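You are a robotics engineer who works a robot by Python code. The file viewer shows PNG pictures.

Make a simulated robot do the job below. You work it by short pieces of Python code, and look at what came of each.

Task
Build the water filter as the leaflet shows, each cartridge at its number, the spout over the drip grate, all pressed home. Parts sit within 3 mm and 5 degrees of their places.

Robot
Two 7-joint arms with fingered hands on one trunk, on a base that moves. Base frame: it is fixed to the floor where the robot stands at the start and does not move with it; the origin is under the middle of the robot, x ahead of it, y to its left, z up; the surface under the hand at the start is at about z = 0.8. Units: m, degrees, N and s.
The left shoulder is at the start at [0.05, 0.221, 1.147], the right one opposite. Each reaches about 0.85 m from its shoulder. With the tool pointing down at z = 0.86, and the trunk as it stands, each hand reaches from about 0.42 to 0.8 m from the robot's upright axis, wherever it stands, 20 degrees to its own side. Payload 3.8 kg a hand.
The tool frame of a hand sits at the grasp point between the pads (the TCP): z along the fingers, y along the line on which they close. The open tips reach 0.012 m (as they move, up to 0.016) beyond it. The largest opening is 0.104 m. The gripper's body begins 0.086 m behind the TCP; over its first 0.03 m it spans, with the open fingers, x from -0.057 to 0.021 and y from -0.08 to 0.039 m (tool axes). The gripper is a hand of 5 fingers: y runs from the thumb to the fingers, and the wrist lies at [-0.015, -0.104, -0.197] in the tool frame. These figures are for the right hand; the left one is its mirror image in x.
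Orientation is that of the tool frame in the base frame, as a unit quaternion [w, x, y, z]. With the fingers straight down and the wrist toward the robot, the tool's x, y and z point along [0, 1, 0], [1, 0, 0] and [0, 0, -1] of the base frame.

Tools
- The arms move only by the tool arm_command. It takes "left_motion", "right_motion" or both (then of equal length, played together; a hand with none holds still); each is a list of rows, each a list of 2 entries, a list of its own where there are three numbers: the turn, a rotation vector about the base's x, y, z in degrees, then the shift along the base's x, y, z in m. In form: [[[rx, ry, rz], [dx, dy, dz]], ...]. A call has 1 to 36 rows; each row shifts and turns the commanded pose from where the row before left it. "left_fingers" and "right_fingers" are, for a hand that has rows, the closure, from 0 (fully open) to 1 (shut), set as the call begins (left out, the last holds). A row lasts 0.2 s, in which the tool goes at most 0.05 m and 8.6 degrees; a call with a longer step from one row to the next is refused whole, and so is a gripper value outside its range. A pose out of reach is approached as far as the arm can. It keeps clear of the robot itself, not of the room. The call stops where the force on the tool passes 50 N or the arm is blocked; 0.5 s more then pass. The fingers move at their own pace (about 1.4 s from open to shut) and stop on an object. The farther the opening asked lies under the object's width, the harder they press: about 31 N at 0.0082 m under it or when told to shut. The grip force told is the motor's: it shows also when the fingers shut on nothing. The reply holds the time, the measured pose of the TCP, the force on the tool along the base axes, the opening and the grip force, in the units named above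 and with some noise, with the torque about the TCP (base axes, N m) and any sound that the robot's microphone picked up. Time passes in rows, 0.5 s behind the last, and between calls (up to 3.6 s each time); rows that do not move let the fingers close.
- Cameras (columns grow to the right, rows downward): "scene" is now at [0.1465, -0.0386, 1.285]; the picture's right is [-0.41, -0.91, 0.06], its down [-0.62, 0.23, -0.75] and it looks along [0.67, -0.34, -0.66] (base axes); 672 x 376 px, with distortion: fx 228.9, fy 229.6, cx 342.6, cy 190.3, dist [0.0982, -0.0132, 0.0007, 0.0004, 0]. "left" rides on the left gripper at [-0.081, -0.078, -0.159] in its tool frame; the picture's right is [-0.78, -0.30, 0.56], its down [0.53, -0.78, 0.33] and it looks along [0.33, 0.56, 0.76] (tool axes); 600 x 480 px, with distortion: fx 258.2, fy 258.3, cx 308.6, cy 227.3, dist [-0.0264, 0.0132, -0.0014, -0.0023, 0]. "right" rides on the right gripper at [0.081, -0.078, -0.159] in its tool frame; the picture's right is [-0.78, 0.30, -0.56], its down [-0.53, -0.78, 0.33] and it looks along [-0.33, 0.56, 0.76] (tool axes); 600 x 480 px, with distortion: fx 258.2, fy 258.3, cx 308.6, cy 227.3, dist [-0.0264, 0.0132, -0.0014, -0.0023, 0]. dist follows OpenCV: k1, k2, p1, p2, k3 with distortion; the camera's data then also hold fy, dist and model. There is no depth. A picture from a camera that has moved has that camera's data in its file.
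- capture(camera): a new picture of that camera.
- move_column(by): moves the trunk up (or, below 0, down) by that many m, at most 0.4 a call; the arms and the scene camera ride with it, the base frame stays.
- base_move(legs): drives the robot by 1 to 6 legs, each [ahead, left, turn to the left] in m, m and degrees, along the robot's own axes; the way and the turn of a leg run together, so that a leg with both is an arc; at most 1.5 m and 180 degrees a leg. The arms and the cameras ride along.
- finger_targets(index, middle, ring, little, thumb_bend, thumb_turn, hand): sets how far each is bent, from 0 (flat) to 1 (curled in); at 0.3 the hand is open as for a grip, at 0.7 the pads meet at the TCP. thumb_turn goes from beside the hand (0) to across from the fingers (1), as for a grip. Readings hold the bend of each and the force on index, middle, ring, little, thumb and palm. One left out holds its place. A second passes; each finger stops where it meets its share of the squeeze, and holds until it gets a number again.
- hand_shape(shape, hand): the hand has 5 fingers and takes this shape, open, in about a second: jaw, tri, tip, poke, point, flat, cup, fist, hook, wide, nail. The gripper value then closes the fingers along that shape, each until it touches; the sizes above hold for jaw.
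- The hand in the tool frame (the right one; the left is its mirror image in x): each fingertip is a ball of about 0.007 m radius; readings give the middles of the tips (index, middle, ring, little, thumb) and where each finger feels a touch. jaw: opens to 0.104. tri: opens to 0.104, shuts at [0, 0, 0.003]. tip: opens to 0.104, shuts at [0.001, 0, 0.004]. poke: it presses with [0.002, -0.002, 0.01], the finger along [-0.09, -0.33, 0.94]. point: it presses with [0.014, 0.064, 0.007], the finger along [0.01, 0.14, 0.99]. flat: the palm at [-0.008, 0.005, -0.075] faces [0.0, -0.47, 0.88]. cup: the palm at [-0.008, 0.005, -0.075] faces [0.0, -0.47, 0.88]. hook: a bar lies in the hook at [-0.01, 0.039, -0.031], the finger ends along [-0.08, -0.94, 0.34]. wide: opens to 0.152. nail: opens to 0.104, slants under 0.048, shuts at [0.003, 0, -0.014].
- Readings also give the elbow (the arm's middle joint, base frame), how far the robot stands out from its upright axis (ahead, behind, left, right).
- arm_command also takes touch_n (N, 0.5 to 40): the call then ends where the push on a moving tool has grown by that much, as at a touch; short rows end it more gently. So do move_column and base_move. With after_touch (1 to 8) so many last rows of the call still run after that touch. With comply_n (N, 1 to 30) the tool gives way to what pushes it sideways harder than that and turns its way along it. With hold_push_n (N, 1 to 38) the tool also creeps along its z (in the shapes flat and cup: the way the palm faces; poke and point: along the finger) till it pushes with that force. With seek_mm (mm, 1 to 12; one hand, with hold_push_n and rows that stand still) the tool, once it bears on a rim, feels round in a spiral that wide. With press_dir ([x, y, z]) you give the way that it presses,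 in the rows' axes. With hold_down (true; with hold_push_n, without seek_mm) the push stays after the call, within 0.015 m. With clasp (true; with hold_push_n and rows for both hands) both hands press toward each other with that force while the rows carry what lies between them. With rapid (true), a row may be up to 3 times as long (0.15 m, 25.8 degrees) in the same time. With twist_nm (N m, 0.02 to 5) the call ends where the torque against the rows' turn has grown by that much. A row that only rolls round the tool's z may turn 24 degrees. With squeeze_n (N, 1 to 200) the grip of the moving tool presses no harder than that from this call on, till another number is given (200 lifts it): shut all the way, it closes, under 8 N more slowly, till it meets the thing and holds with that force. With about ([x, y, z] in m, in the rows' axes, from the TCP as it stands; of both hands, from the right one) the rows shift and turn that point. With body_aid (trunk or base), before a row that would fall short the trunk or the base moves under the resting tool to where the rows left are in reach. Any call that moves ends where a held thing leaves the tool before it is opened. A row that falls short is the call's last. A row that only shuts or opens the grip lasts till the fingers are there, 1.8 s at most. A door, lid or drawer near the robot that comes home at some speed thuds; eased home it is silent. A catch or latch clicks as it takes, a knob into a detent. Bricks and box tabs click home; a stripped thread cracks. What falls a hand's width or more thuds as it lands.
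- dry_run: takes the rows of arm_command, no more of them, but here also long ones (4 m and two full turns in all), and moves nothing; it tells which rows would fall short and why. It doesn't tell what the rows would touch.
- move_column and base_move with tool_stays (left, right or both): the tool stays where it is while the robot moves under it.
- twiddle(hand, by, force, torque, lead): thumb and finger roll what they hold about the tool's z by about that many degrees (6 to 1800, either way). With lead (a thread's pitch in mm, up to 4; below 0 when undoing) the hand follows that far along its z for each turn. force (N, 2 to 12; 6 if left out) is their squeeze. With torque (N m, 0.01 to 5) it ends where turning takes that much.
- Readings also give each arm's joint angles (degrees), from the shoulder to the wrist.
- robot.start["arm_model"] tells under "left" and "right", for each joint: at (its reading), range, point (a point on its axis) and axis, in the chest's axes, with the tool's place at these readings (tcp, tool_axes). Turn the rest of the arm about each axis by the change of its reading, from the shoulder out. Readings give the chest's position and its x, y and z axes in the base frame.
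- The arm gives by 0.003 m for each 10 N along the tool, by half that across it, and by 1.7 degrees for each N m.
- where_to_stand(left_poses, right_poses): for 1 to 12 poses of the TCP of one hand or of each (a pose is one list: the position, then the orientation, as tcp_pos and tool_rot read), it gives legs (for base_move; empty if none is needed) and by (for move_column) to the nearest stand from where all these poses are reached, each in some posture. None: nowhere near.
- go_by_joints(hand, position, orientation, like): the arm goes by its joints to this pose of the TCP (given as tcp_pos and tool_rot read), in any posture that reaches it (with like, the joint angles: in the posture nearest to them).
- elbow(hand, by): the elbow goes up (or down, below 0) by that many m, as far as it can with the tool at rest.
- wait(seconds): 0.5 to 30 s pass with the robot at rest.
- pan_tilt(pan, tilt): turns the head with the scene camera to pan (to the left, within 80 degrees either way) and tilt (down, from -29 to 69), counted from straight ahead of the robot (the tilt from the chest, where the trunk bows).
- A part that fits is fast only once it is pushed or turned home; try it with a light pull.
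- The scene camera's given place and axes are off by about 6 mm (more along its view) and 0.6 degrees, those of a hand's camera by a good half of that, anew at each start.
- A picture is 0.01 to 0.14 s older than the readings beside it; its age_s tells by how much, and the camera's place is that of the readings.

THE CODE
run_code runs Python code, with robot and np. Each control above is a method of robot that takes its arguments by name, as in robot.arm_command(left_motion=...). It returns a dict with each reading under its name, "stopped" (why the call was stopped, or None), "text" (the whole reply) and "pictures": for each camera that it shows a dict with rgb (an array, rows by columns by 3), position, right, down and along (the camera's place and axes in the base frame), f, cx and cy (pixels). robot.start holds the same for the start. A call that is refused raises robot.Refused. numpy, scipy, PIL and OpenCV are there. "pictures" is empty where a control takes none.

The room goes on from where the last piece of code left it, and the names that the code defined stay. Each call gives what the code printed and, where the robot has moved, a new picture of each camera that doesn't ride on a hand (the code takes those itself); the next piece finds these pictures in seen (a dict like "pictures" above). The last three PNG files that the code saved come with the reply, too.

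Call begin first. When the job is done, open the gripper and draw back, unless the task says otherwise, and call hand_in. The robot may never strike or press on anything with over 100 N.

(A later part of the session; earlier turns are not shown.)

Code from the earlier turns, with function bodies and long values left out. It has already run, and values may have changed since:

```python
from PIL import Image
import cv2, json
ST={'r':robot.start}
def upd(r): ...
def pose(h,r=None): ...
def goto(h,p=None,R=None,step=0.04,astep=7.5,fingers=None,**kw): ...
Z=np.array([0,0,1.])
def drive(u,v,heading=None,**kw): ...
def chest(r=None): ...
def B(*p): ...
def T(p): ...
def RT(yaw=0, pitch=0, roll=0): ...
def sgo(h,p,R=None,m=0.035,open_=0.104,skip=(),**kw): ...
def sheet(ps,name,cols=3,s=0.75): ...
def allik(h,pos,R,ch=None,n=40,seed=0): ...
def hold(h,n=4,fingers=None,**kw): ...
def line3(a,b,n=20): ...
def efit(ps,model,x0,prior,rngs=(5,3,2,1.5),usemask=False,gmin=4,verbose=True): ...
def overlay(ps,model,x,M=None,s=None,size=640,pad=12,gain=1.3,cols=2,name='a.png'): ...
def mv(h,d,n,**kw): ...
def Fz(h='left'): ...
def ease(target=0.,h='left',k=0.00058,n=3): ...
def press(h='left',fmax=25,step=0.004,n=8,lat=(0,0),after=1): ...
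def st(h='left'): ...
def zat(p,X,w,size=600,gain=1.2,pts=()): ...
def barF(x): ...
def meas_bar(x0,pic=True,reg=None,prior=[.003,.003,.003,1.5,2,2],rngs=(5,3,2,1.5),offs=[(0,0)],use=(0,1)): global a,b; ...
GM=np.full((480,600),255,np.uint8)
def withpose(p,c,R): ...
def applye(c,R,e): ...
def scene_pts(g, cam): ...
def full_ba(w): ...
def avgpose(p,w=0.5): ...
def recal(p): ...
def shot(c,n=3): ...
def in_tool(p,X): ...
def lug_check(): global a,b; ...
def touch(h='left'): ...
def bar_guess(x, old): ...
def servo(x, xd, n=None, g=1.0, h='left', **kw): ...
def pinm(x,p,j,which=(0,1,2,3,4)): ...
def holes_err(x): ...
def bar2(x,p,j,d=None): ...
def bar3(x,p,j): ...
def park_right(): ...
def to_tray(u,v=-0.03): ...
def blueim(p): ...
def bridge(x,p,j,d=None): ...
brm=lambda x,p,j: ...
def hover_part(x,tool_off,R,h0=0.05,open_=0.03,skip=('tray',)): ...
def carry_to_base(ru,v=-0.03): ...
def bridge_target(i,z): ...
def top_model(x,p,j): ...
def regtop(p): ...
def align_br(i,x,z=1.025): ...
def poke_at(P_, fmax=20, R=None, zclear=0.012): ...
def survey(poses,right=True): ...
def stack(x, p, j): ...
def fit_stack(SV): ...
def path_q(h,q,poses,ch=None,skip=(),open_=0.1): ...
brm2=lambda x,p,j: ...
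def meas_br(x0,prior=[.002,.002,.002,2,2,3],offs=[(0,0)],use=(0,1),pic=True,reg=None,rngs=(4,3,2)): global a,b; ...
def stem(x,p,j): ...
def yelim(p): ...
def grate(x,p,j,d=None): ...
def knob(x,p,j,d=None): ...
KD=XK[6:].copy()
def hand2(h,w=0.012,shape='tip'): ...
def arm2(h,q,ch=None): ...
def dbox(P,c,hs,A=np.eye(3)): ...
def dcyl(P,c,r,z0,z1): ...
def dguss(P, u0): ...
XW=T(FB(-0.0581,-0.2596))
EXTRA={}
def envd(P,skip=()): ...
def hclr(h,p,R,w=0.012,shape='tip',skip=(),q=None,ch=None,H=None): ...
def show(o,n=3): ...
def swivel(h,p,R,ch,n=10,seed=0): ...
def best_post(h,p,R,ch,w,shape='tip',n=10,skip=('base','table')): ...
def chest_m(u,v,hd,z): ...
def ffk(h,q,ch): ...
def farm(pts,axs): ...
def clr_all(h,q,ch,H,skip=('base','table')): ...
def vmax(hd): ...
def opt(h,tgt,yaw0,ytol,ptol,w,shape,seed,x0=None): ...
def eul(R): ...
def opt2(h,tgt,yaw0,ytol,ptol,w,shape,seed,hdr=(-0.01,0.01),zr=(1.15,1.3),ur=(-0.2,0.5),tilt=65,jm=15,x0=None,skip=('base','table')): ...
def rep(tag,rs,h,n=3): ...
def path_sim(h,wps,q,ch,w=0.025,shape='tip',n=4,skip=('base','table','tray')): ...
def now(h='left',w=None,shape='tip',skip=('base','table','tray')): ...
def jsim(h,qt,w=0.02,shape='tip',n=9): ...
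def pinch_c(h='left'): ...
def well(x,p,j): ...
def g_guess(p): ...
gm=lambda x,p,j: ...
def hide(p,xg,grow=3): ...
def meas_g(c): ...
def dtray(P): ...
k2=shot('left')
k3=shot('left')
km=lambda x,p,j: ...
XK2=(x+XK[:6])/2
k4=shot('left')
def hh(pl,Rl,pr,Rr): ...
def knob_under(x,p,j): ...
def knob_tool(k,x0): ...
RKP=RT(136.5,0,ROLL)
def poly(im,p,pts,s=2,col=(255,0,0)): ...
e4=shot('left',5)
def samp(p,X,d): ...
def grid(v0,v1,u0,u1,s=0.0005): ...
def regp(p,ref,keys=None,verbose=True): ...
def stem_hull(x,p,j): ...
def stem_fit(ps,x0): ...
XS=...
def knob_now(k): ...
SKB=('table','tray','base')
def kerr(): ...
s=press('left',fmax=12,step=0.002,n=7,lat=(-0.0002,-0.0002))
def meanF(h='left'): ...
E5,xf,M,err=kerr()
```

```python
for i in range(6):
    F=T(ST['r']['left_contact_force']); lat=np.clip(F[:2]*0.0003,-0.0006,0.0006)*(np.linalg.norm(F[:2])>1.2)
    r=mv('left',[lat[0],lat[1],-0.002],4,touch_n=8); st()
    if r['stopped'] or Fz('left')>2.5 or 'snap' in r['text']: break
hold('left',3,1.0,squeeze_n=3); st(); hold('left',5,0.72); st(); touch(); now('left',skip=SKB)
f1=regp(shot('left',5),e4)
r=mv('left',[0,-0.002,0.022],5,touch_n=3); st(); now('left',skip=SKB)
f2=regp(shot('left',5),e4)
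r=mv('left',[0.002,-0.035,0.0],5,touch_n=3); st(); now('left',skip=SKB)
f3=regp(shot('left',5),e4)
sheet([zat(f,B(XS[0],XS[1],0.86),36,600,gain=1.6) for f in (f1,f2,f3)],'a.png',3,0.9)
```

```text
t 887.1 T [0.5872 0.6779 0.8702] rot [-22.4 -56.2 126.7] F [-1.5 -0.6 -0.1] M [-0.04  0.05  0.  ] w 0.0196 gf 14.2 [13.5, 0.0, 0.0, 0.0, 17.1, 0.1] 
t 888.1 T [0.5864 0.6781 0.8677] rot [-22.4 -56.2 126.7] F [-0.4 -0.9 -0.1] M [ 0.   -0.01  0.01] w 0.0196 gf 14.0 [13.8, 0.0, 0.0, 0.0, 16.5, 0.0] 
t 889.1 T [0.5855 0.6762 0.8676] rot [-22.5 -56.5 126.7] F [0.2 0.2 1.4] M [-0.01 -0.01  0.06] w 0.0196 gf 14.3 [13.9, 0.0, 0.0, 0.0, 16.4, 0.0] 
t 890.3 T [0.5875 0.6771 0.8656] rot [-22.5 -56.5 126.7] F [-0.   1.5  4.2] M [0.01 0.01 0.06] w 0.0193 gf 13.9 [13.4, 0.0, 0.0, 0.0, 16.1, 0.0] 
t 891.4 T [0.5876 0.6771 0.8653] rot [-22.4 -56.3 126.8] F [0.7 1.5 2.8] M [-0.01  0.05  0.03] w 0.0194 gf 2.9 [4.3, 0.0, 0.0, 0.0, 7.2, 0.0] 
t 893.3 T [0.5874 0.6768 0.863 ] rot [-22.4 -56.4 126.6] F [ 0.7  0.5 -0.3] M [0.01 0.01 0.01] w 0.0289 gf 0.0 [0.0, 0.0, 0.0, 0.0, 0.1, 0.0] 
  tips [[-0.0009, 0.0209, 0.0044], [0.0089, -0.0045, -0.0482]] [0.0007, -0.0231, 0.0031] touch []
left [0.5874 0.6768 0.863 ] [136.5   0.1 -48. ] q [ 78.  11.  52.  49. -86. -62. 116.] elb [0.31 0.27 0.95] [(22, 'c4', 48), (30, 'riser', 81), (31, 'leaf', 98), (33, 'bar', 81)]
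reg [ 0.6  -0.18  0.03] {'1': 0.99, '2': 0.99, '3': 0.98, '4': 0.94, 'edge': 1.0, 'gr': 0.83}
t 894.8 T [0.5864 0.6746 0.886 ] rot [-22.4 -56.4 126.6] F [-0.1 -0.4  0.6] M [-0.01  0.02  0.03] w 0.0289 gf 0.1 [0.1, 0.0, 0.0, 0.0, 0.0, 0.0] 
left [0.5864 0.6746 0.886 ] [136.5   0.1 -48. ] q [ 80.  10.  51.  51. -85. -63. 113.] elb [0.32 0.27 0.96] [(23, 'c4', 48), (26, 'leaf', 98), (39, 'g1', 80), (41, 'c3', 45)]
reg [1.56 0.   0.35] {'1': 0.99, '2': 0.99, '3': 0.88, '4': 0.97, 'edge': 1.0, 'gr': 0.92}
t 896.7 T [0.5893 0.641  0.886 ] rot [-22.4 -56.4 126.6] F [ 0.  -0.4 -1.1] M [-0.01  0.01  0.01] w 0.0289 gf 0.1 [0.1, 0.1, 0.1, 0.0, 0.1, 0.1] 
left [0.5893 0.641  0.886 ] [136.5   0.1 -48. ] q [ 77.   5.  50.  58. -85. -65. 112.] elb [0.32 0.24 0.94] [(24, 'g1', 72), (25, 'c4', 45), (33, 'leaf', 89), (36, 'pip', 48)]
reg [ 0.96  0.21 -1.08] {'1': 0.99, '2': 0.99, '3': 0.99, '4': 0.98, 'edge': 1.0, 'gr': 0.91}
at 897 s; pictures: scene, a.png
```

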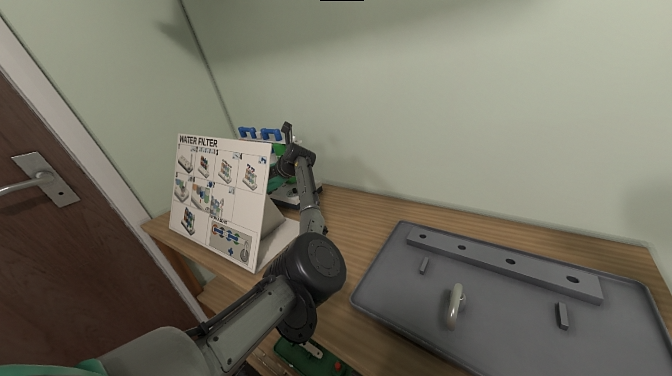

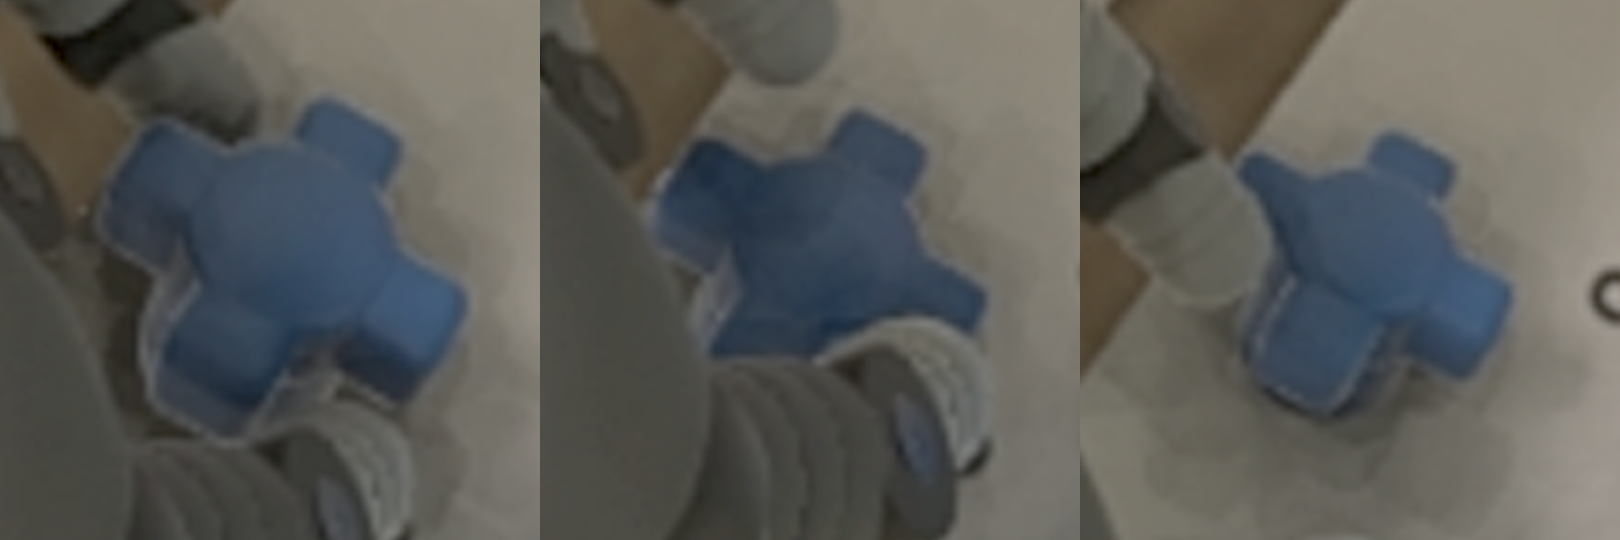

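```python
def knob2(x,p,j):
    d=KD; F,Rb=barF(x); n=Rb[:,2]; cl=Rb.T@(p['position']-F(0,0)); L=[]; bv=0.002
    for k_ in range(4):
        e=np.array([np.cos(k_*np.pi/2),np.sin(k_*np.pi/2)]); f=np.array([-e[1],e[0]]); P2=lambda r,s,z:F(*(e*r+f*s),z)
        def edge(a,half):   # silhouette of a bevelled edge seen from horizontal offset a
            ang=np.arctan2(cl[2]-0.02,a-half); nx,nz=np.sin(ang),-np.cos(ang); zc=(d[3]+bv) if nz<0 else (d[2]-bv); return half-bv+bv*nx,zc+bv*nz
        r_,z_=edge(cl[:2]@e,x[6]); 
        if cl[:2]@e<0.04: L.append(line3(P2(r_,-.003,z_),P2(r_,.003,z_),5))
        for s in (1,-1):
            w_,z_=edge(s*(cl[:2]@f),x[7]); L.append(line3(P2(0.0125,s*w_,z_),P2(0.0168,s*w_,z_),4))
    return L
def fingermask(p):
    rgb=p['rgb'].astype(float); bl=((rgb[...,2]-rgb[...,0])>12).astype(np.uint8); return cv2.dilate(bl,np.ones((5,5),np.uint8))
for f in (f1,f2,f3,k3,k4,k2): f['mask']=fingermask(f)
xa,M=efit([k2,k3,k4],knob2,np.r_[XK2[:6],0.0188,0.006],[.002,.002,.001,3,.1,.1,.0005,.0005],rngs=(2,1.5,1.5),usemask=True)
xb,M=efit([f1,f2,f3],knob2,np.r_[XS[0],XS[1],0.8446,90.7,0,0,xa[6:]],[.002,.002,.003,4,1,1,.0002,.0002],rngs=(2,1.5,1.5),usemask=True)
xc,M=efit([f1,f2,f3],knob2,np.r_[XS[0],XS[1],0.8446,90.7,0,0,xa[6:]],[.0004,.0004,.003,4,1,1,.0002,.0002],rngs=(2,1.5,1.5),usemask=True)
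overlay([f1,f2,f3],knob2,xb,M,size=540,cols=3,gain=1.6);
```

```text
n 123 med px 0.35 x [ 0.4133  0.118   0.8042 28.4485 -0.0302 -0.1124  0.0187  0.006 ] sd [0.0004 0.0002 0.0007 0.248  0.099  0.0996 0.0001 0.0001]
n 118 med px 0.14 x [ 0.5908  0.6802  0.8435 92.6729  0.5917 -1.2185  0.0186  0.0057] sd [0.0002 0.0006 0.0008 0.2524 0.5364 0.6752 0.0001 0.0001]
n 119 med px 0.15 x [ 0.5908  0.6799  0.8439 92.6816  0.521  -1.0453  0.0186  0.0057] sd [0.0002 0.0003 0.0005 0.246  0.4878 0.6301 0.0001 0.0001]
at 897 s; pictures: a.png
```

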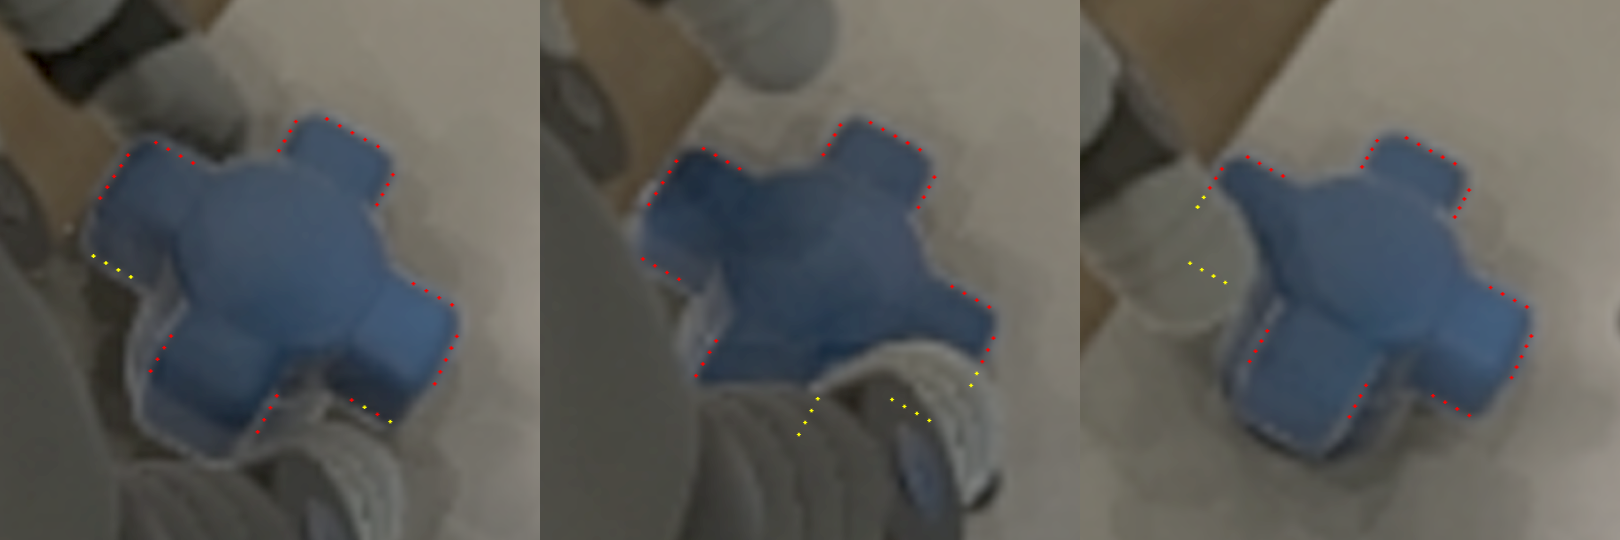

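```python
EXTRA['knob']=lambda P:dcyl(P,XS,0.0195,0.84,0.870)
hold('left',7,1.0,squeeze_n=12); touch(); pc=pinch_c()
dd=np.array([0.0008,0.0001,0]); KC=B(XS[0]-dd[0],XS[1]-dd[1],0.8695+0.007); tg=KC-RKP@pc
r=goto('left',tg+Z*0.008,RKP,step=0.008,touch_n=3); st(); now('left',skip=SKB)
g1=regp(shot('left',5),e4); t,R=g1['tool']; e_=T(t+R@pc)[:2]-XS[:2]; print('tips - knob mm',(e_*1e3).round(1))
r=mv('left',[-e_[0]*.8,-e_[1]*.8,-0.012],8,touch_n=3); st(); touch()
g2=regp(shot('left',5),e4); t,R=g2['tool']; print(T(t+R@pc).round(4))
sheet([zat(f,B(XS[0],XS[1],0.87),40,600,gain=1.6) for f in (g1,g2)],'a.png',2,1)
```

```text
tips [[-0.0017, 0.0029, 0.004], [0.0088, -0.0041, -0.0479]] [0.0015, -0.0071, 0.0041] touch []
t 901.8 T [0.5876 0.6784 0.8868] rot [-22.4 -56.4 126.6] F [-0.6 -0.8  0.2] M [-0.03 -0.   -0.01] w 0.0001 gf 12.3 [0.0, 0.0, 0.0, 0.0, 0.0, 0.0] 
left [0.5876 0.6784 0.8868] [136.5   0.1 -48. ] q [ 80.  11.  50.  50. -84. -63. 113.] elb [0.31 0.27 0.96] [(6, 'knob', 45), (22, 'leaf', 98), (30, 'c4', 48), (40, 'g1', 80)]
reg [0.52 0.61 0.  ] {'1': 0.98, '2': 0.99, '3': 0.83, '4': 0.96, 'edge': 1.0, 'gr': 0.89}
tips - knob mm [ 0.4 -0.9]
STOPPED: stopped in row 4 (left hand): the force on the tool changed by as much as was asked; the commanded pose now lies on the row's line, as far along as the tool got
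t 903.1 T [0.5857 0.6771 0.8849] rot [-22.6 -56.4 126.6] F [0.9 0.4 1.8] M [0.   0.   0.01] w 0.0001 gf 11.7 [0.0, 0.0, 0.0, 0.0, 0.1, 0.1] ['heard: snap']
  tips [[-0.0017, 0.0029, 0.004], [0.0092, -0.0025, -0.0573]] [0.003, -0.0043, 0.0032] touch []
reg [ 0.56  0.64 -0.06] {'1': 0.99, '2': 0.99, '3': 0.84, '4': 0.96, 'edge': 1.0, 'gr': 0.89}
[0.5904 0.6782 0.8821]
at 903 s; pictures: scene, a.png
```

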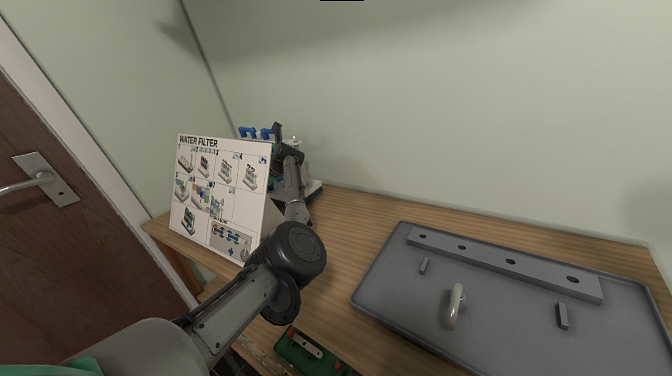

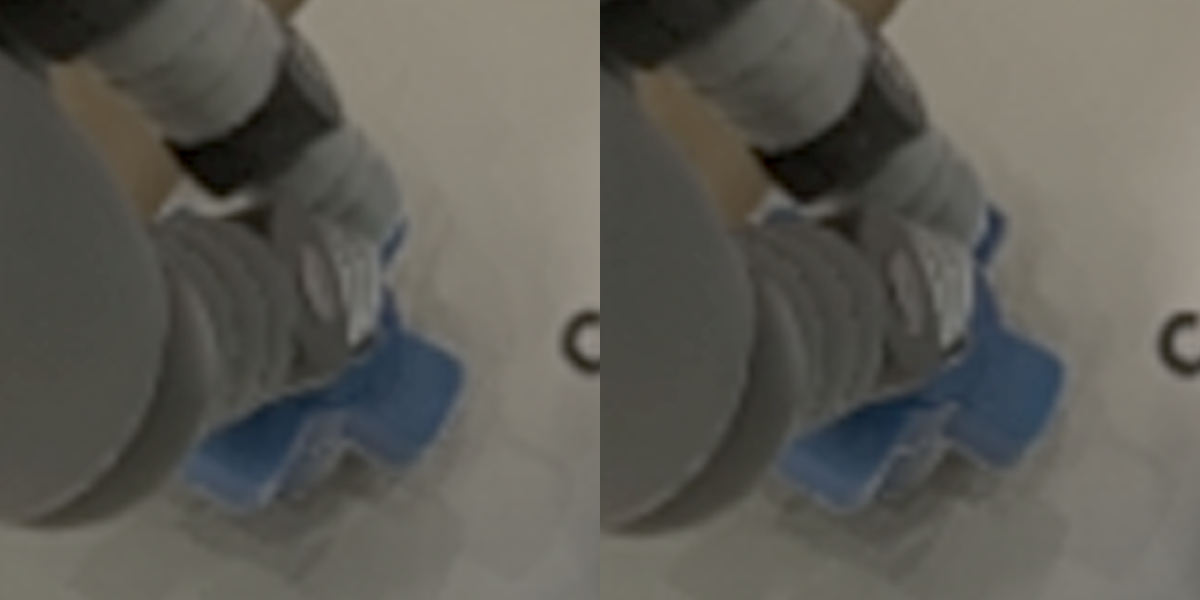

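```python
s=press('left',fmax=8,step=0.002,n=5,lat=(0.0002,0.0002)); print('snaps',s); touch()
mv('left',[0,0,0.012],4); st()
r=mv('left',[0.002,-0.035,0.004],5,touch_n=3); st(); now('left',skip=SKB)
f4=regp(shot('left',5),e4)
r=mv('left',[0.011,-0.027,0.0],5,touch_n=3); st(); now('left',skip=SKB)
f5=regp(shot('left',5),e4)
for f in (f4,f5): f['mask']=fingermask(f)
xd,M=efit([f4,f5],knob2,np.r_[XS[0],XS[1],0.8446,91.7,0,0,xb[6:]],[.0005,.0005,.003,4,1,1,.0002,.0002],rngs=(2,1.5,1.5),usemask=True)
overlay([f4,f5],knob2,xd,M,size=600,cols=2,gain=1.6);
```

```text
t 904.0 T [0.5855 0.677  0.8847] rot [-22.7 -56.5 126.7] F [-0.2  0.7  4.2] M [-0.05 -0.04  0.  ] w 0.0001 gf 11.9 [0.0, 0.1, 0.0, 0.1, 0.1, 0.0] 
t 905.0 T [0.5858 0.6769 0.8846] rot [-22.7 -56.6 126.8] F [-0.4  0.3  5.4] M [-0.03 -0.04 -0.03] w 0.0001 gf 11.8 [0.0, 0.0, 0.1, 0.1, 0.0, 0.0] 
t 906.1 T [0.5856 0.6774 0.8841] rot [-22.7 -56.7 126.6] F [-1.7 -1.6  8.3] M [-0.06  0.02 -0.02] w 0.0001 gf 12.1 [0.0, 0.1, 0.0, 0.0, 0.0, 0.1] 
snaps 0
  tips [[-0.0018, 0.0039, 0.0048], [0.0092, -0.0025, -0.0573]] [0.0018, -0.004, 0.0029] touch []
t 907.3 T [0.5861 0.6783 0.8911] rot [-22.3 -56.3 126.7] F [ 0.3 -0.7 -0.3] M [-0.02  0.03  0.02] w 0.0001 gf 12.2 [0.1, 0.0, 0.0, 0.0, 0.1, 0.0] 
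t 909.2 T [0.5892 0.6441 0.8953] rot [-22.3 -56.3 126.7] F [ 0.4  1.4 -0.2] M [ 0.01 -0.01  0.01] w 0.0001 gf 12.3 [0.1, 0.0, 0.0, 0.1, 0.1, 0.1] 
left [0.5892 0.6441 0.8953] [136.4   0.2 -47.9] q [ 78.   6.  49.  57. -84. -66. 111.] elb [0.31 0.24 0.95] [(18, 'knob', 0), (28, 'g1', 72), (28, 'leaf', 89), (32, 'c4', 45)]
reg [ 0.97  0.16 -0.23] {'1': 0.99, '2': 0.99, '3': 0.97, '4': 0.99, 'edge': 1.0, 'gr': 0.99}
t 911.9 T [0.6016 0.6182 0.8946] rot [-22.3 -56.3 126.7] F [-0.5  0.5 -0.2] M [-0.02  0.02  0.  ] w 0.0001 gf 12.0 [0.1, 0.0, 0.0, 0.0, 0.1, 0.0] 
left [0.6016 0.6182 0.8946] [136.4   0.2 -47.9] q [ 78.   3.  47.  58. -85. -68. 113.] elb [0.32 0.23 0.94] [(22, 'g1', 34), (29, 'c4', 45), (34, 'knob', 3), (36, 'pip', 48)]
reg [ 0.74 -0.68 -0.33] {'1': 0.99, '2': 0.99, '3': 0.98, 'edge': 1.0, 'gr': 0.98}
n 73 med px 0.21 x [ 0.5911  0.6799  0.8446 93.3619  0.8381 -1.0662  0.0186  0.0057] sd [0.0002 0.0004 0.0006 0.3993 0.5831 0.73   0.0001 0.0001]
at 912 s; pictures: scene, a.png
```

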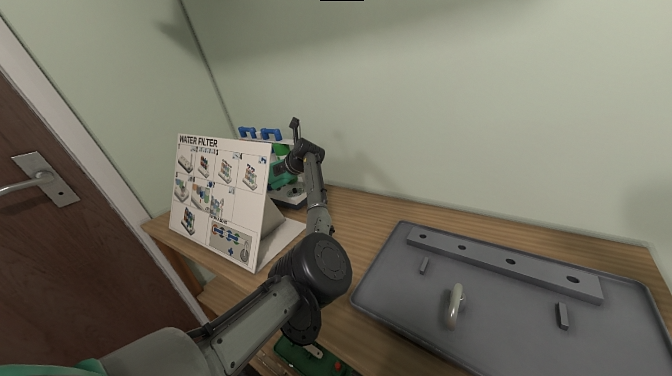

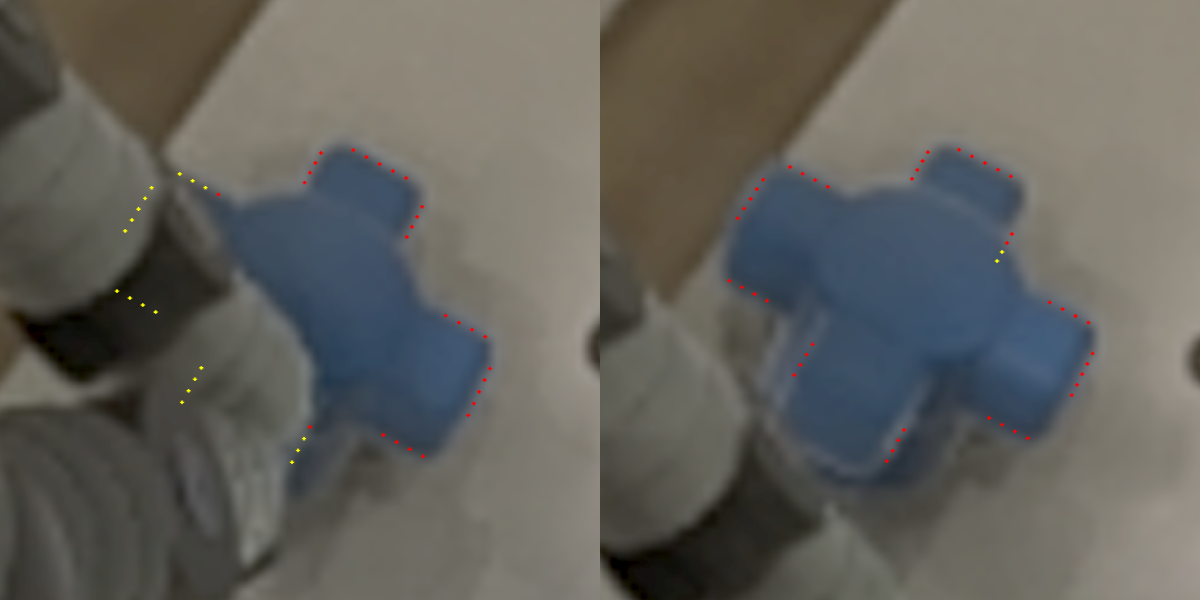

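```python
q=np.array(ST['r']['left_joint angles']); p,R=pose('left')
for Rn in (RT(125,0,-35),RT(115,0,-25),RT(115,0,-15)):
    print(eul(Rn))
    path_sim('left',[(p,R),(B(0.605,0.575,0.895),R),(B(0.605,0.575,0.895),Rn),(B(0.605,0.575,0.872),Rn)],q,chest(),w=0.0,skip=SKB+('pip',))
```

```text
[125.  -0. -35.]
[0.602 0.618 0.895] [136.4   0.2 -47.9] [ 78.   3.  47.  57. -86. -68. 113.] e 0.0 elb [0.32 0.23 0.94] [(22, 'g1', 34), (29, 'c4', 45), (34, 'knob', 3)]
[0.605 0.575 0.895] [136.4   0.2 -47.9] [ 75.  -3.  45.  63. -87. -71. 114.] e 0.0 elb [0.32 0.2  0.93] [(18, 'g1', 34), (31, 'riser', 48), (41, 'c4', 45)]
[0.605 0.575 0.895] [125.  -0. -35.] [ 80.  -2.  49.  64. -80. -73.  91.] e 0.0 elb [0.33 0.21 0.95] [(21, 'g1', 34), (33, 'riser', 45), (53, 'leaf', 89)]
[0.605 0.575 0.872] [125.  -0. -35.] [ 78.  -2.  50.  64. -80. -71.  92.] e 0.0 elb [0.32 0.21 0.94] [(18, 'g1', 34), (34, 'riser', 45), (35, 'leaf', 89)]
[115.  -0. -25.]
[0.602 0.618 0.895] [136.4   0.2 -47.9] [ 78.   3.  47.  57. -86. -68. 113.] e 0.0 elb [0.32 0.23 0.94] [(22, 'g1', 34), (29, 'c4', 45), (34, 'knob', 3)]
[0.605 0.575 0.895] [136.4   0.2 -47.9] [ 75.  -3.  45.  63. -87. -71. 114.] e 0.0 elb [0.32 0.2  0.93] [(18, 'g1', 34), (31, 'riser', 48), (41, 'c4', 45)]
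[0.605 0.575 0.895] [115.  -0. -25.] [ 84.   1.  51.  60. -77. -75.  75.] e 0.0 elb [0.33 0.22 0.97] [(21, 'g1', 34), (34, 'riser', 45), (47, 'leaf', 89)]
[0.605 0.575 0.872] [115.  -0. -25.] [ 82.   1.  52.  60. -76. -73.  76.] e 0.0 elb [0.33 0.22 0.96] [(22, 'leaf', 89), (33, 'g1', 70), (36, 'riser', 45)]
[115.  -0. -15.]
[0.602 0.618 0.895] [136.4   0.2 -47.9] [ 78.   3.  47.  57. -86. -68. 113.] e 0.0 elb [0.32 0.23 0.94] [(22, 'g1', 34), (29, 'c4', 45), (34, 'knob', 3)]
[0.605 0.575 0.895] [136.4   0.2 -47.9] [ 75.  -3.  45.  63. -87. -71. 114.] e 0.0 elb [0.32 0.2  0.93] [(18, 'g1', 34), (31, 'riser', 48), (41, 'c4', 45)]
[0.605 0.575 0.895] [115.  -0. -15.] [ 91.   8.  51.  44. -82. -82.  77.] e 0.0 elb [0.33 0.26 1.01] [(24, 'g1', 34), (34, 'riser', 45), (48, 'leaf', 89)]
[0.605 0.575 0.872] [115.  -0. -15.] [ 89.   8.  52.  44. -81. -80.  78.] e 0.0 elb [0.33 0.26 1.  ] [(36, 'riser', 48), (36, 'bar', 54), (42, 'leaf', 97)]
at 912 s; pictures: none, as the robot has not moved
```

```python
r=goto('left',B(0.607,0.575,0.903),step=0.008,touch_n=4); now('left',skip=SKB); assert not r['stopped']
RG2=RT(115,0,-15)
r=goto('left',B(0.606,0.575,0.90),RT(122,0,-32),astep=3,touch_n=4); cl=now('left',skip=SKB); assert not r['stopped'] and cl>0.015
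r=goto('left',B(0.606,0.575,0.895),RG2,astep=3,touch_n=4); cl=now('left',skip=SKB); assert not r['stopped'] and cl>0.015
pc=pinch_c(); g3=shot('left',5); g3['mask']=GM; print(pc)
xw,Mw=efit([g3],well,[XW[0],XW[1],0.0284],[.002,.002,.0006],rngs=(3,2,1.5),usemask=True)
t,R=g3['tool']; e_=T(t+R@pc)[:2]-xw[:2]; print('tips - well mm',(e_*1e3).round(1))
overlay([g3],well,xw,Mw,size=600);
```

```text
left [0.6049 0.5733 0.9039] [136.5   0.1 -47.9] q [ 75.  -2.  43.  64. -85. -73. 113.] elb [0.32 0.2  0.93] [(25, 'g1', 34), (33, 'riser', 45), (33, 'pip', 45), (55, 'tabletop', 108)]
goto err [ 0.002  -0.0015 -0.002 ] 0.4
left [0.6085 0.5755 0.898 ] [122.5  -0.4 -32.1] q [ 79.   2.  44.  62. -73. -77.  87.] elb [0.32 0.23 0.95] [(27, 'pip', 45), (28, 'leaf', 89), (31, 'riser', 45), (32, 'g1', 70)]
left [0.6035 0.5749 0.8963] [114.7   0.3 -15.1] q [ 89.  10.  44.  44. -74. -85.  77.] elb [0.33 0.26 1.  ] [(25, 'pip', 45), (35, 'bar', 54), (38, 'riser', 48), (41, 'leaf', 97)]
[ 0.0001 -0.0005  0.0031]
n 26 med px 0.25 x [0.6052 0.5738 0.0281] sd [0.0003 0.0001 0.0002]
tips - well mm [-1.  -0.2]
at 921 s; pictures: scene, a.png
```

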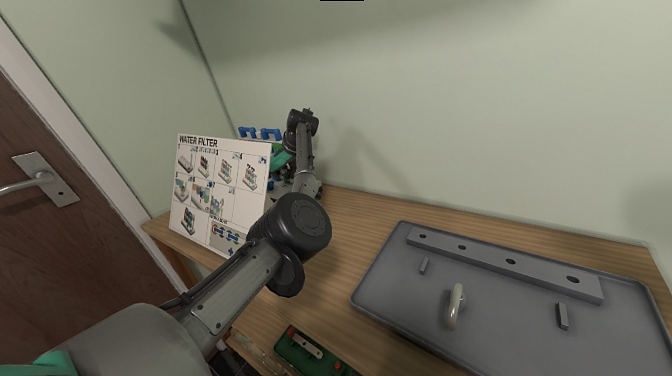

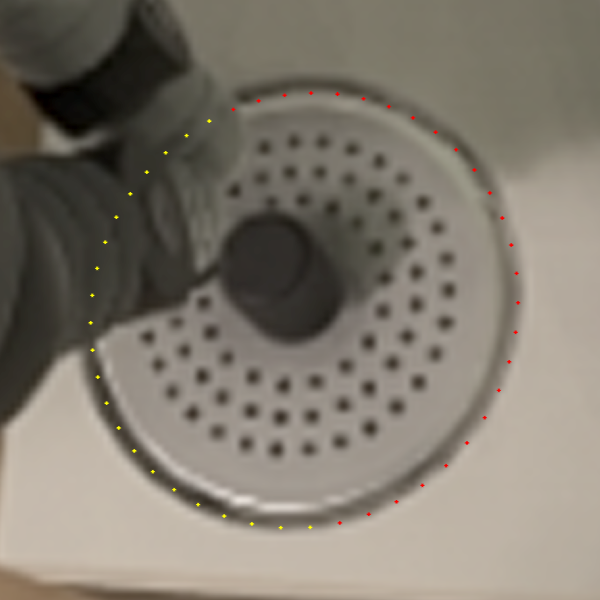

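```python
sh_=T(RG2@np.array([0,0.002,0]))
r=mv('left',[0.001+sh_[0],0.0002+sh_[1],-0.016],5,touch_n=3); st()
if not r['stopped']: r=mv('left',[0,0,-0.013],9,touch_n=3); st(); touch()
s=press('left',fmax=14,step=0.002,n=7); print('snaps',s); touch()
g4=shot('left',5); sheet([zat(g4,B(XW[0],XW[1],0.855),50,600,gain=1.4)],'a.png',1,1)
```

```text
t 924.8 T [0.6044 0.5753 0.8801] rot [ -9.5 -15.2 114. ] F [-0.5 -0.5  0.5] M [0.02 0.02 0.04] w 0.0001 gf 11.8 [0.1, 0.0, 0.0, 0.1, 0.0, 0.0] 
STOPPED: stopped in row 9 (left hand): the force on the tool changed by as much as was asked; the commanded pose now lies on the row's line, as far along as the tool got
t 927.3 T [0.6052 0.5769 0.8707] rot [ -9.4 -15.3 114. ] F [-0.6 -0.   1.1] M [-0.03 -0.01  0.05] w 0.0001 gf 8.2 [0.0, 0.0, 0.0, 0.0, 0.0, 0.0] 
  tips [[-0.0019, 0.0043, 0.0045], [0.0087, -0.0041, -0.0545]] [0.0034, -0.0053, 0.0034] touch []
t 928.6 T [0.6045 0.5773 0.871 ] rot [ -9.5 -15.3 113.9] F [-0.2  0.6  3.6] M [-0.01 -0.02 -0.03] w 0.0001 gf 12.1 [0.0, 0.1, 0.0, 0.1, 0.0, 0.0] 
t 929.8 T [0.6045 0.5762 0.869 ] rot [ -9.5 -15.3 113.9] F [-1.5  0.3  4.7] M [-0.    0.03  0.01] w 0.0001 gf 12.5 [0.1, 0.0, 0.0, 0.0, 8.3, 0.0] 
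t 930.7 T [0.6047 0.5761 0.8688] rot [ -9.6 -15.5 113.9] F [-1.1 -0.2  6.7] M [-0.02  0.01  0.03] w 0.0001 gf 11.7 [0.0, 0.0, 0.0, 0.0, 10.0, 0.0] 
t 931.7 T [0.6042 0.5758 0.8685] rot [ -9.6 -15.6 113.9] F [-0.3 -0.7  8.1] M [-0.03 -0.04  0.02] w 0.0001 gf 11.6 [0.1, 0.0, 0.0, 0.1, 11.3, 0.0] 
t 932.9 T [0.6037 0.5765 0.8699] rot [ -9.7 -16.  113.9] F [ 0.6  0.4 12.3] M [0.03 0.02 0.  ] w 0.0001 gf 4.8 [0.0, 0.0, 0.1, 0.0, 14.4, 0.0] 
t 933.8 T [0.6034 0.5766 0.8696] rot [ -9.5 -16.  114. ] F [ 0.8  0.3 14.9] M [-0.04  0.01 -0.03] w 0.0001 gf 4.7 [0.1, 0.0, 0.1, 0.2, 16.6, 0.0] 
snaps 0
  tips [[-0.0024, 0.003, 0.004], [0.0089, -0.0034, -0.0521]] [0.0023, -0.0072, 0.003] touch ['left_touch: [-, -, -, -, [0.0008, -0.0039, 0.0069]]']
at 934 s; pictures: scene, a.png
```

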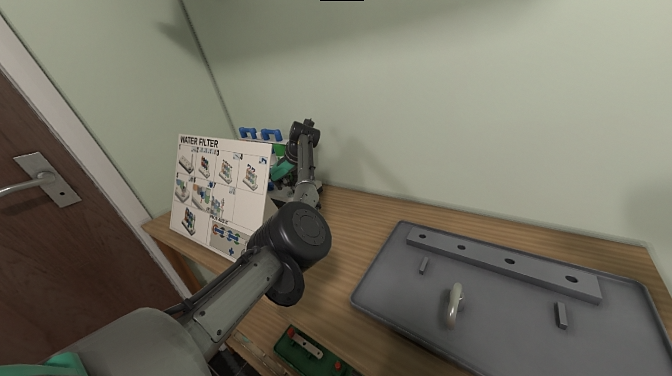

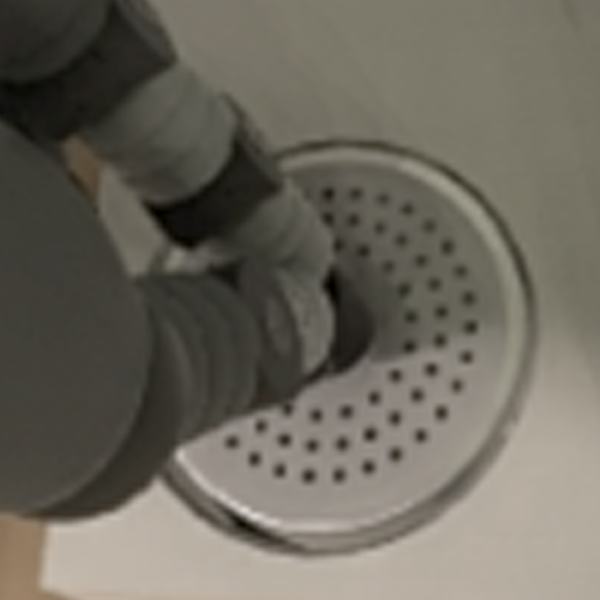

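```python
mv('left',[0,0,0.035],5); st(); now('left',skip=SKB)
mv('left',[0,-0.05,0.01],4,touch_n=4); now('left',skip=SKB); g5=shot('left',5)
upd(robot.elbow(hand='left',by=0.02)); 
drive(-0.16,-0.06,-48); now('left'); now('right')
upd(robot.move_column(by=0.087)); print(chest()); now('left'); now('right')
sheet([zat(g5,B(XW[0],XW[1],0.85),45,600),zat(g5,B(XS[0],XS[1],0.86),30,600)],'a.png',2,1)
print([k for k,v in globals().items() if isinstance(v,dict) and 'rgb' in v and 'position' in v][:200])
import os; print([f for f in os.listdir('.') if f.endswith('.png')])
```

```text
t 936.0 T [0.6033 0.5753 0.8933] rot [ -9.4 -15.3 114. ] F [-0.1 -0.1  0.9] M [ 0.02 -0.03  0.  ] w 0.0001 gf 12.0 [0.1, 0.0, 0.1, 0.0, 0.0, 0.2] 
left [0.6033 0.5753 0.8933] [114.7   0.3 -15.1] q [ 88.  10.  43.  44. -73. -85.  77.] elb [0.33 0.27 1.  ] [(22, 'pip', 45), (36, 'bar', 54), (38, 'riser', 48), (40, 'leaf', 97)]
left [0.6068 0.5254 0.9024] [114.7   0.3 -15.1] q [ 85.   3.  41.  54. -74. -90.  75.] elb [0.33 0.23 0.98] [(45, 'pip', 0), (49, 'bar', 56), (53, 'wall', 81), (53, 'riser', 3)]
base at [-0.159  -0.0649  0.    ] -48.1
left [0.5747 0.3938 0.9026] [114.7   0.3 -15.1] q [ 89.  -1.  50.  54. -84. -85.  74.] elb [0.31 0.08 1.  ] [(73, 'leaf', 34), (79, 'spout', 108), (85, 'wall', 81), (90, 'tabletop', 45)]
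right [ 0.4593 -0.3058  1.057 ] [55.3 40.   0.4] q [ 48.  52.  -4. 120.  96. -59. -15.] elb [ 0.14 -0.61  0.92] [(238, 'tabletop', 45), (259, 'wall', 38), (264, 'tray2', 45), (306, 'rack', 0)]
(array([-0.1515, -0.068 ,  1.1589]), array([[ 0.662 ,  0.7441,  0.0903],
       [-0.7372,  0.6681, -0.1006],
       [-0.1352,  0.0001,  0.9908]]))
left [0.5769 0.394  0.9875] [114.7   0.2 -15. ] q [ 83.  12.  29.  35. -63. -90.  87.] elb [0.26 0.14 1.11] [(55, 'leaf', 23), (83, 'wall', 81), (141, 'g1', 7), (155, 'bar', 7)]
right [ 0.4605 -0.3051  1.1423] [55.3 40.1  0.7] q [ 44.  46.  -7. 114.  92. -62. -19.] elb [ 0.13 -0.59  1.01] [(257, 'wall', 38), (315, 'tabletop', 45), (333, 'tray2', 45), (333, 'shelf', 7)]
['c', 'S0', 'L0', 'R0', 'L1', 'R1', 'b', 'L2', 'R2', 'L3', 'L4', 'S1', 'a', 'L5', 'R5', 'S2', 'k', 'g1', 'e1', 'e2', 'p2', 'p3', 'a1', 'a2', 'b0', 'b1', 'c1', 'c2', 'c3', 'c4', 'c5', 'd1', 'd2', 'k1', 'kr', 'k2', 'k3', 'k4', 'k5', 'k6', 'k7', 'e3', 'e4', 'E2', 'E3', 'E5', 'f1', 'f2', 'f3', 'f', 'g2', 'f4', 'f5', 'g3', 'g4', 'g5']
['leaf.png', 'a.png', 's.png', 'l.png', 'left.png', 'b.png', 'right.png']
at 944 s; pictures: scene, a.png
```

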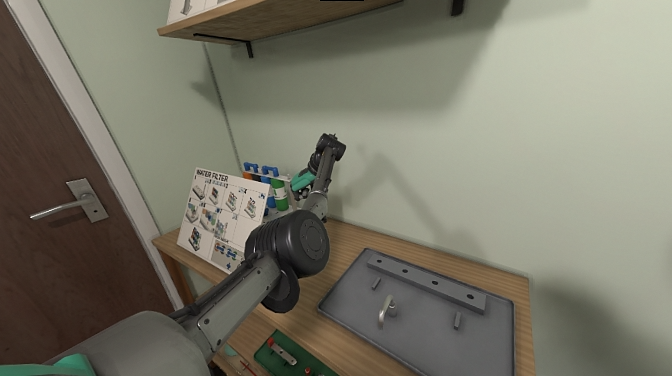

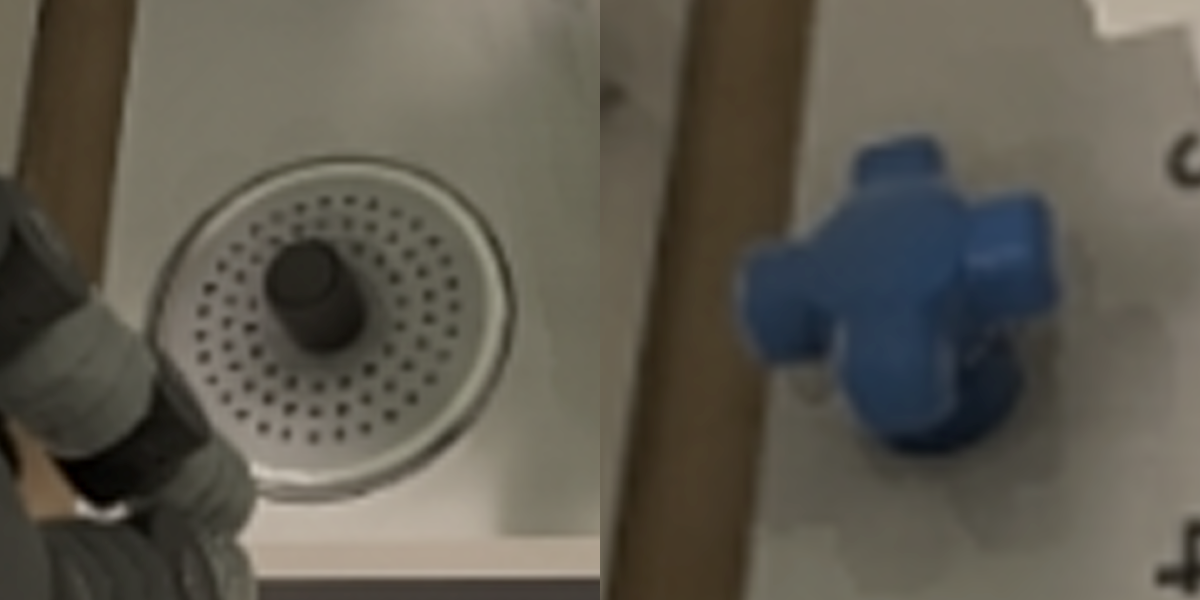

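```python
im=Image.open('leaf.png'); print(im.size, os.getcwd()); im.save('a.png')
```

```text
(1400, 1100) /workdir/runs/start0
at 944 s; pictures: a.png
```

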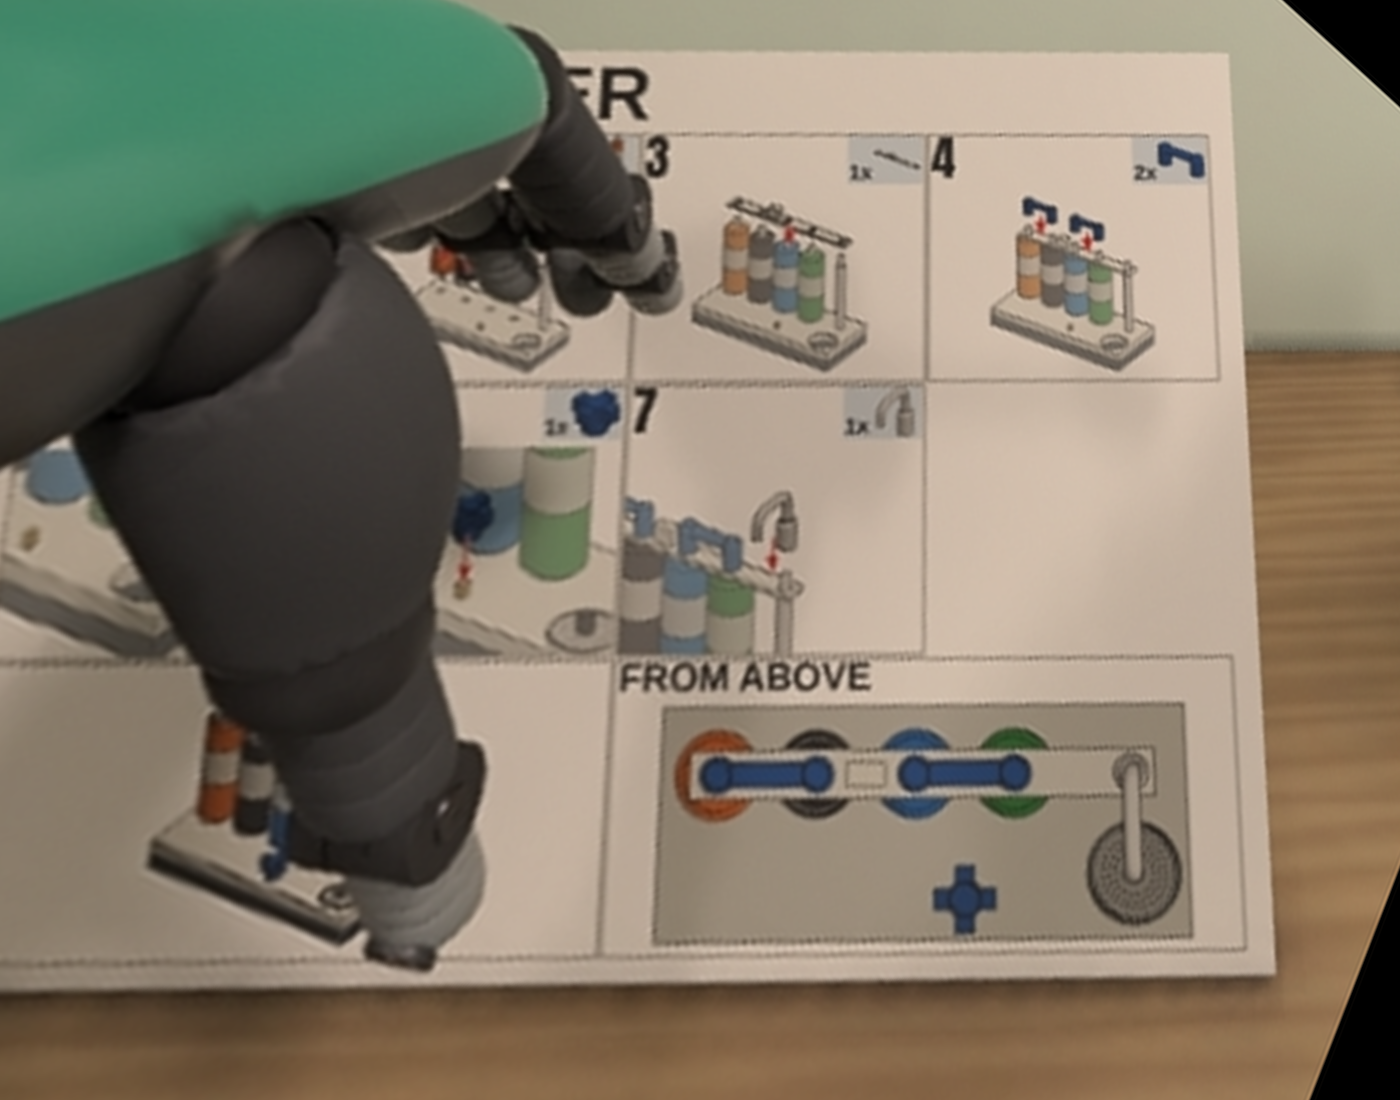

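```python
RS=RT(90.7,0,-12); SP=B(0.643,0.575,1.075); H3=hand2('left',0.01,'tri')
for ru in (0.15,0.25,0.35,0.45):
  for z in (1.25,1.35):
    ch=chest_m(ru,-0.03,0,z); out=[]
    for m,q in allik('left',SP+Z*0.02,RS,ch,n=12):
        if q[1]<90 and q[5]<0:
            _,_,D=clr_all('left',q,ch,H3); out.append((m,q,sorted([(v.min(),k,int(v.argmin())) for k,v in D.items()])))
    print(ru,z,[(round(m),q.round().tolist(),show(o,2)) for m,q,o in out[:2]])
for ru,rv in ((-0.27,-0.1),(-0.2,-0.1)):
  for z in (1.16,1.25):
    ch=chest_m(ru,rv,0,z); print('tray',ru,z,[(round(m),q.round().tolist()) for m,q in allik('left',B(0.445,0.056,0.877),RS,ch,n=12) if q[1]<90 and q[5]<0][:3])
```

```text
0.15 1.25 [(24, [76.0, 5.0, 14.0, 40.0, -47.0, -91.0, 74.0], [(38, 'wall', 82), (64, 'riser', 12)]), (24, [77.0, 1.0, 25.0, 40.0, -58.0, -88.0, 72.0], [(38, 'wall', 82), (64, 'riser', 12)])]
0.15 1.35 []
0.25 1.25 [(18, [73.0, -5.0, 12.0, 45.0, -51.0, -97.0, 79.0], [(38, 'wall', 82), (64, 'riser', 12)]), (14, [74.0, -9.0, 21.0, 45.0, -60.0, -94.0, 77.0], [(38, 'wall', 82), (64, 'riser', 12)])]
0.25 1.35 [(24, [71.0, 5.0, -23.0, 26.0, -15.0, -88.0, 99.0], [(38, 'wall', 82), (64, 'riser', 12)]), (24, [74.0, 9.0, -42.0, 26.0, 5.0, -88.0, 103.0], [(38, 'wall', 82), (64, 'riser', 12)])]
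0.35 1.25 [(10, [75.0, -13.0, 8.0, 40.0, -52.0, -101.0, 89.0], [(38, 'wall', 82), (64, 'riser', 12)]), (8, [86.0, 9.0, -61.0, 40.0, 24.0, -107.0, 111.0], [(38, 'wall', 82), (64, 'riser', 12)])]
0.35 1.35 []
0.45 1.25 []
0.45 1.35 []
tray -0.27 1.16 [(10, [79.0, 52.0, -81.0, 98.0, 44.0, -105.0, 137.0]), (3, [37.0, -20.0, 16.0, 98.0, -60.0, -94.0, 64.0]), (2, [37.0, -21.0, 17.0, 98.0, -61.0, -93.0, 64.0])]
tray -0.27 1.25 [(20, [65.0, 45.0, -81.0, 84.0, 37.0, -95.0, 137.0]), (14, [28.0, 11.0, -12.0, 84.0, -23.0, -101.0, 96.0]), (12, [31.0, 21.0, -23.0, 84.0, -10.0, -103.0, 105.0])]
tray -0.2 1.16 [(4, [80.0, 43.0, -82.0, 97.0, 45.0, -111.0, 143.0]), (0, [35.0, -0.0, -11.0, 97.0, -37.0, -115.0, 86.0]), (0, [34.0, -23.0, 7.0, 97.0, -62.0, -99.0, 72.0])]
tray -0.2 1.25 [(14, [65.0, 36.0, -81.0, 83.0, 36.0, -101.0, 142.0]), (10, [30.0, 6.0, -18.0, 83.0, -26.0, -105.0, 102.0]), (8, [33.0, 13.0, -27.0, 83.0, -16.0, -107.0, 108.0])]
at 944 s; pictures: none, as the robot has not moved
```

```python
mv('left',[-0.01,-0.06,0.0],4); upd(robot.move_column(by=0.092)); drive(-0.27,-0.10,-48); upd(robot.pan_tilt(pan=20,tilt=42)); now('left'); now('right')
upd(robot.hand_shape(shape='tri',hand='left')); hold('left',5,0.75,squeeze_n=6); touch()
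SPV=[]
for p_,R_ in ((B(0.47,0.06,1.0),RS),(B(0.41,0.0,0.96),RT(80,0,-20)),(B(0.46,0.04,0.93),RS)):
    assert sgo('left',p_,R_,open_=0.03,m=0.02,step=0.025); now('left',shape='tri'); s_=shot('left',5); s_['mask']=GM; SPV.append(s_)
assert sgo('right',B(0.50,-0.13,0.97),RT(70,50),m=0.03); now('right'); SPV.append(shot('right',5))
sheet([zat(s_,B(0.44,0.056,0.845),70,600) for s_ in SPV],'a.png',2,1)
```

```text
base at [-0.269  -0.0967  0.    ] -48.5
left [0.5316 0.2198 1.0826] [114.6   0.2 -15.1] q [ 75.   9.  18.  38. -54. -97.  92.] elb [0.21 0.01 1.19] [(128, 'wall', 81), (156, 'shelf', 89), (192, 'brk1', 81), (208, 'leaf', 7)]
right [ 0.4222 -0.4177  1.2365] [55.2 40.   0.5] q [ 43.  42.  -9. 108.  90. -64. -22.] elb [ 0.09 -0.68  1.1 ] [(296, 'wall', 38), (365, 'shelf', 3), (450, 'tabletop', 45), (474, 'tray2', 45)]
  tips [[-0.0083, 0.0203, 0.0039], [0.0087, 0.0204, 0.004]] [-0.0007, -0.0207, 0.0029] touch []
left [0.4689 0.0609 1.    ] [ 90.7   0.4 -12.1] q [  39.   -0.    1.   87.  -40. -107.   76.] elb [ 0.12 -0.05  1.03] [(112, 'spout', 12), (182, 'tray2', 12), (185, 'tabletop', 12), (186, 'rack', 0)]
left [0.4107 0.0001 0.959 ] [ 79.9  -0.3 -19.8] q [  18.   -0.   -6.  111.  -35. -101.   78.] elb [ 0.03 -0.05  0.98] [(72, 'spout', 12), (134, 'tray2', 12), (143, 'tabletop', 12), (186, 'rack', 0)]
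left [0.4602 0.0409 0.9295] [ 90.8  -0.2 -11.9] q [  32.   -1.   -2.   86.  -38. -102.   84.] elb [ 0.1  -0.05  1.01] [(41, 'spout', 12), (111, 'tray2', 12), (115, 'tabletop', 12), (132, 'rack', 0)]
right [ 0.498  -0.1299  0.9692] [70.2 50.  -0.2] q [ 43.  -2. -30.  53. 103. -46. -87.] elb [ 0.13 -0.46  1.04] [(101, 'tray2', 45), (112, 'tabletop', 45), (123, 'rack', 45), (183, 'spout', 0)]
at 964 s; pictures: scene, a.png
```

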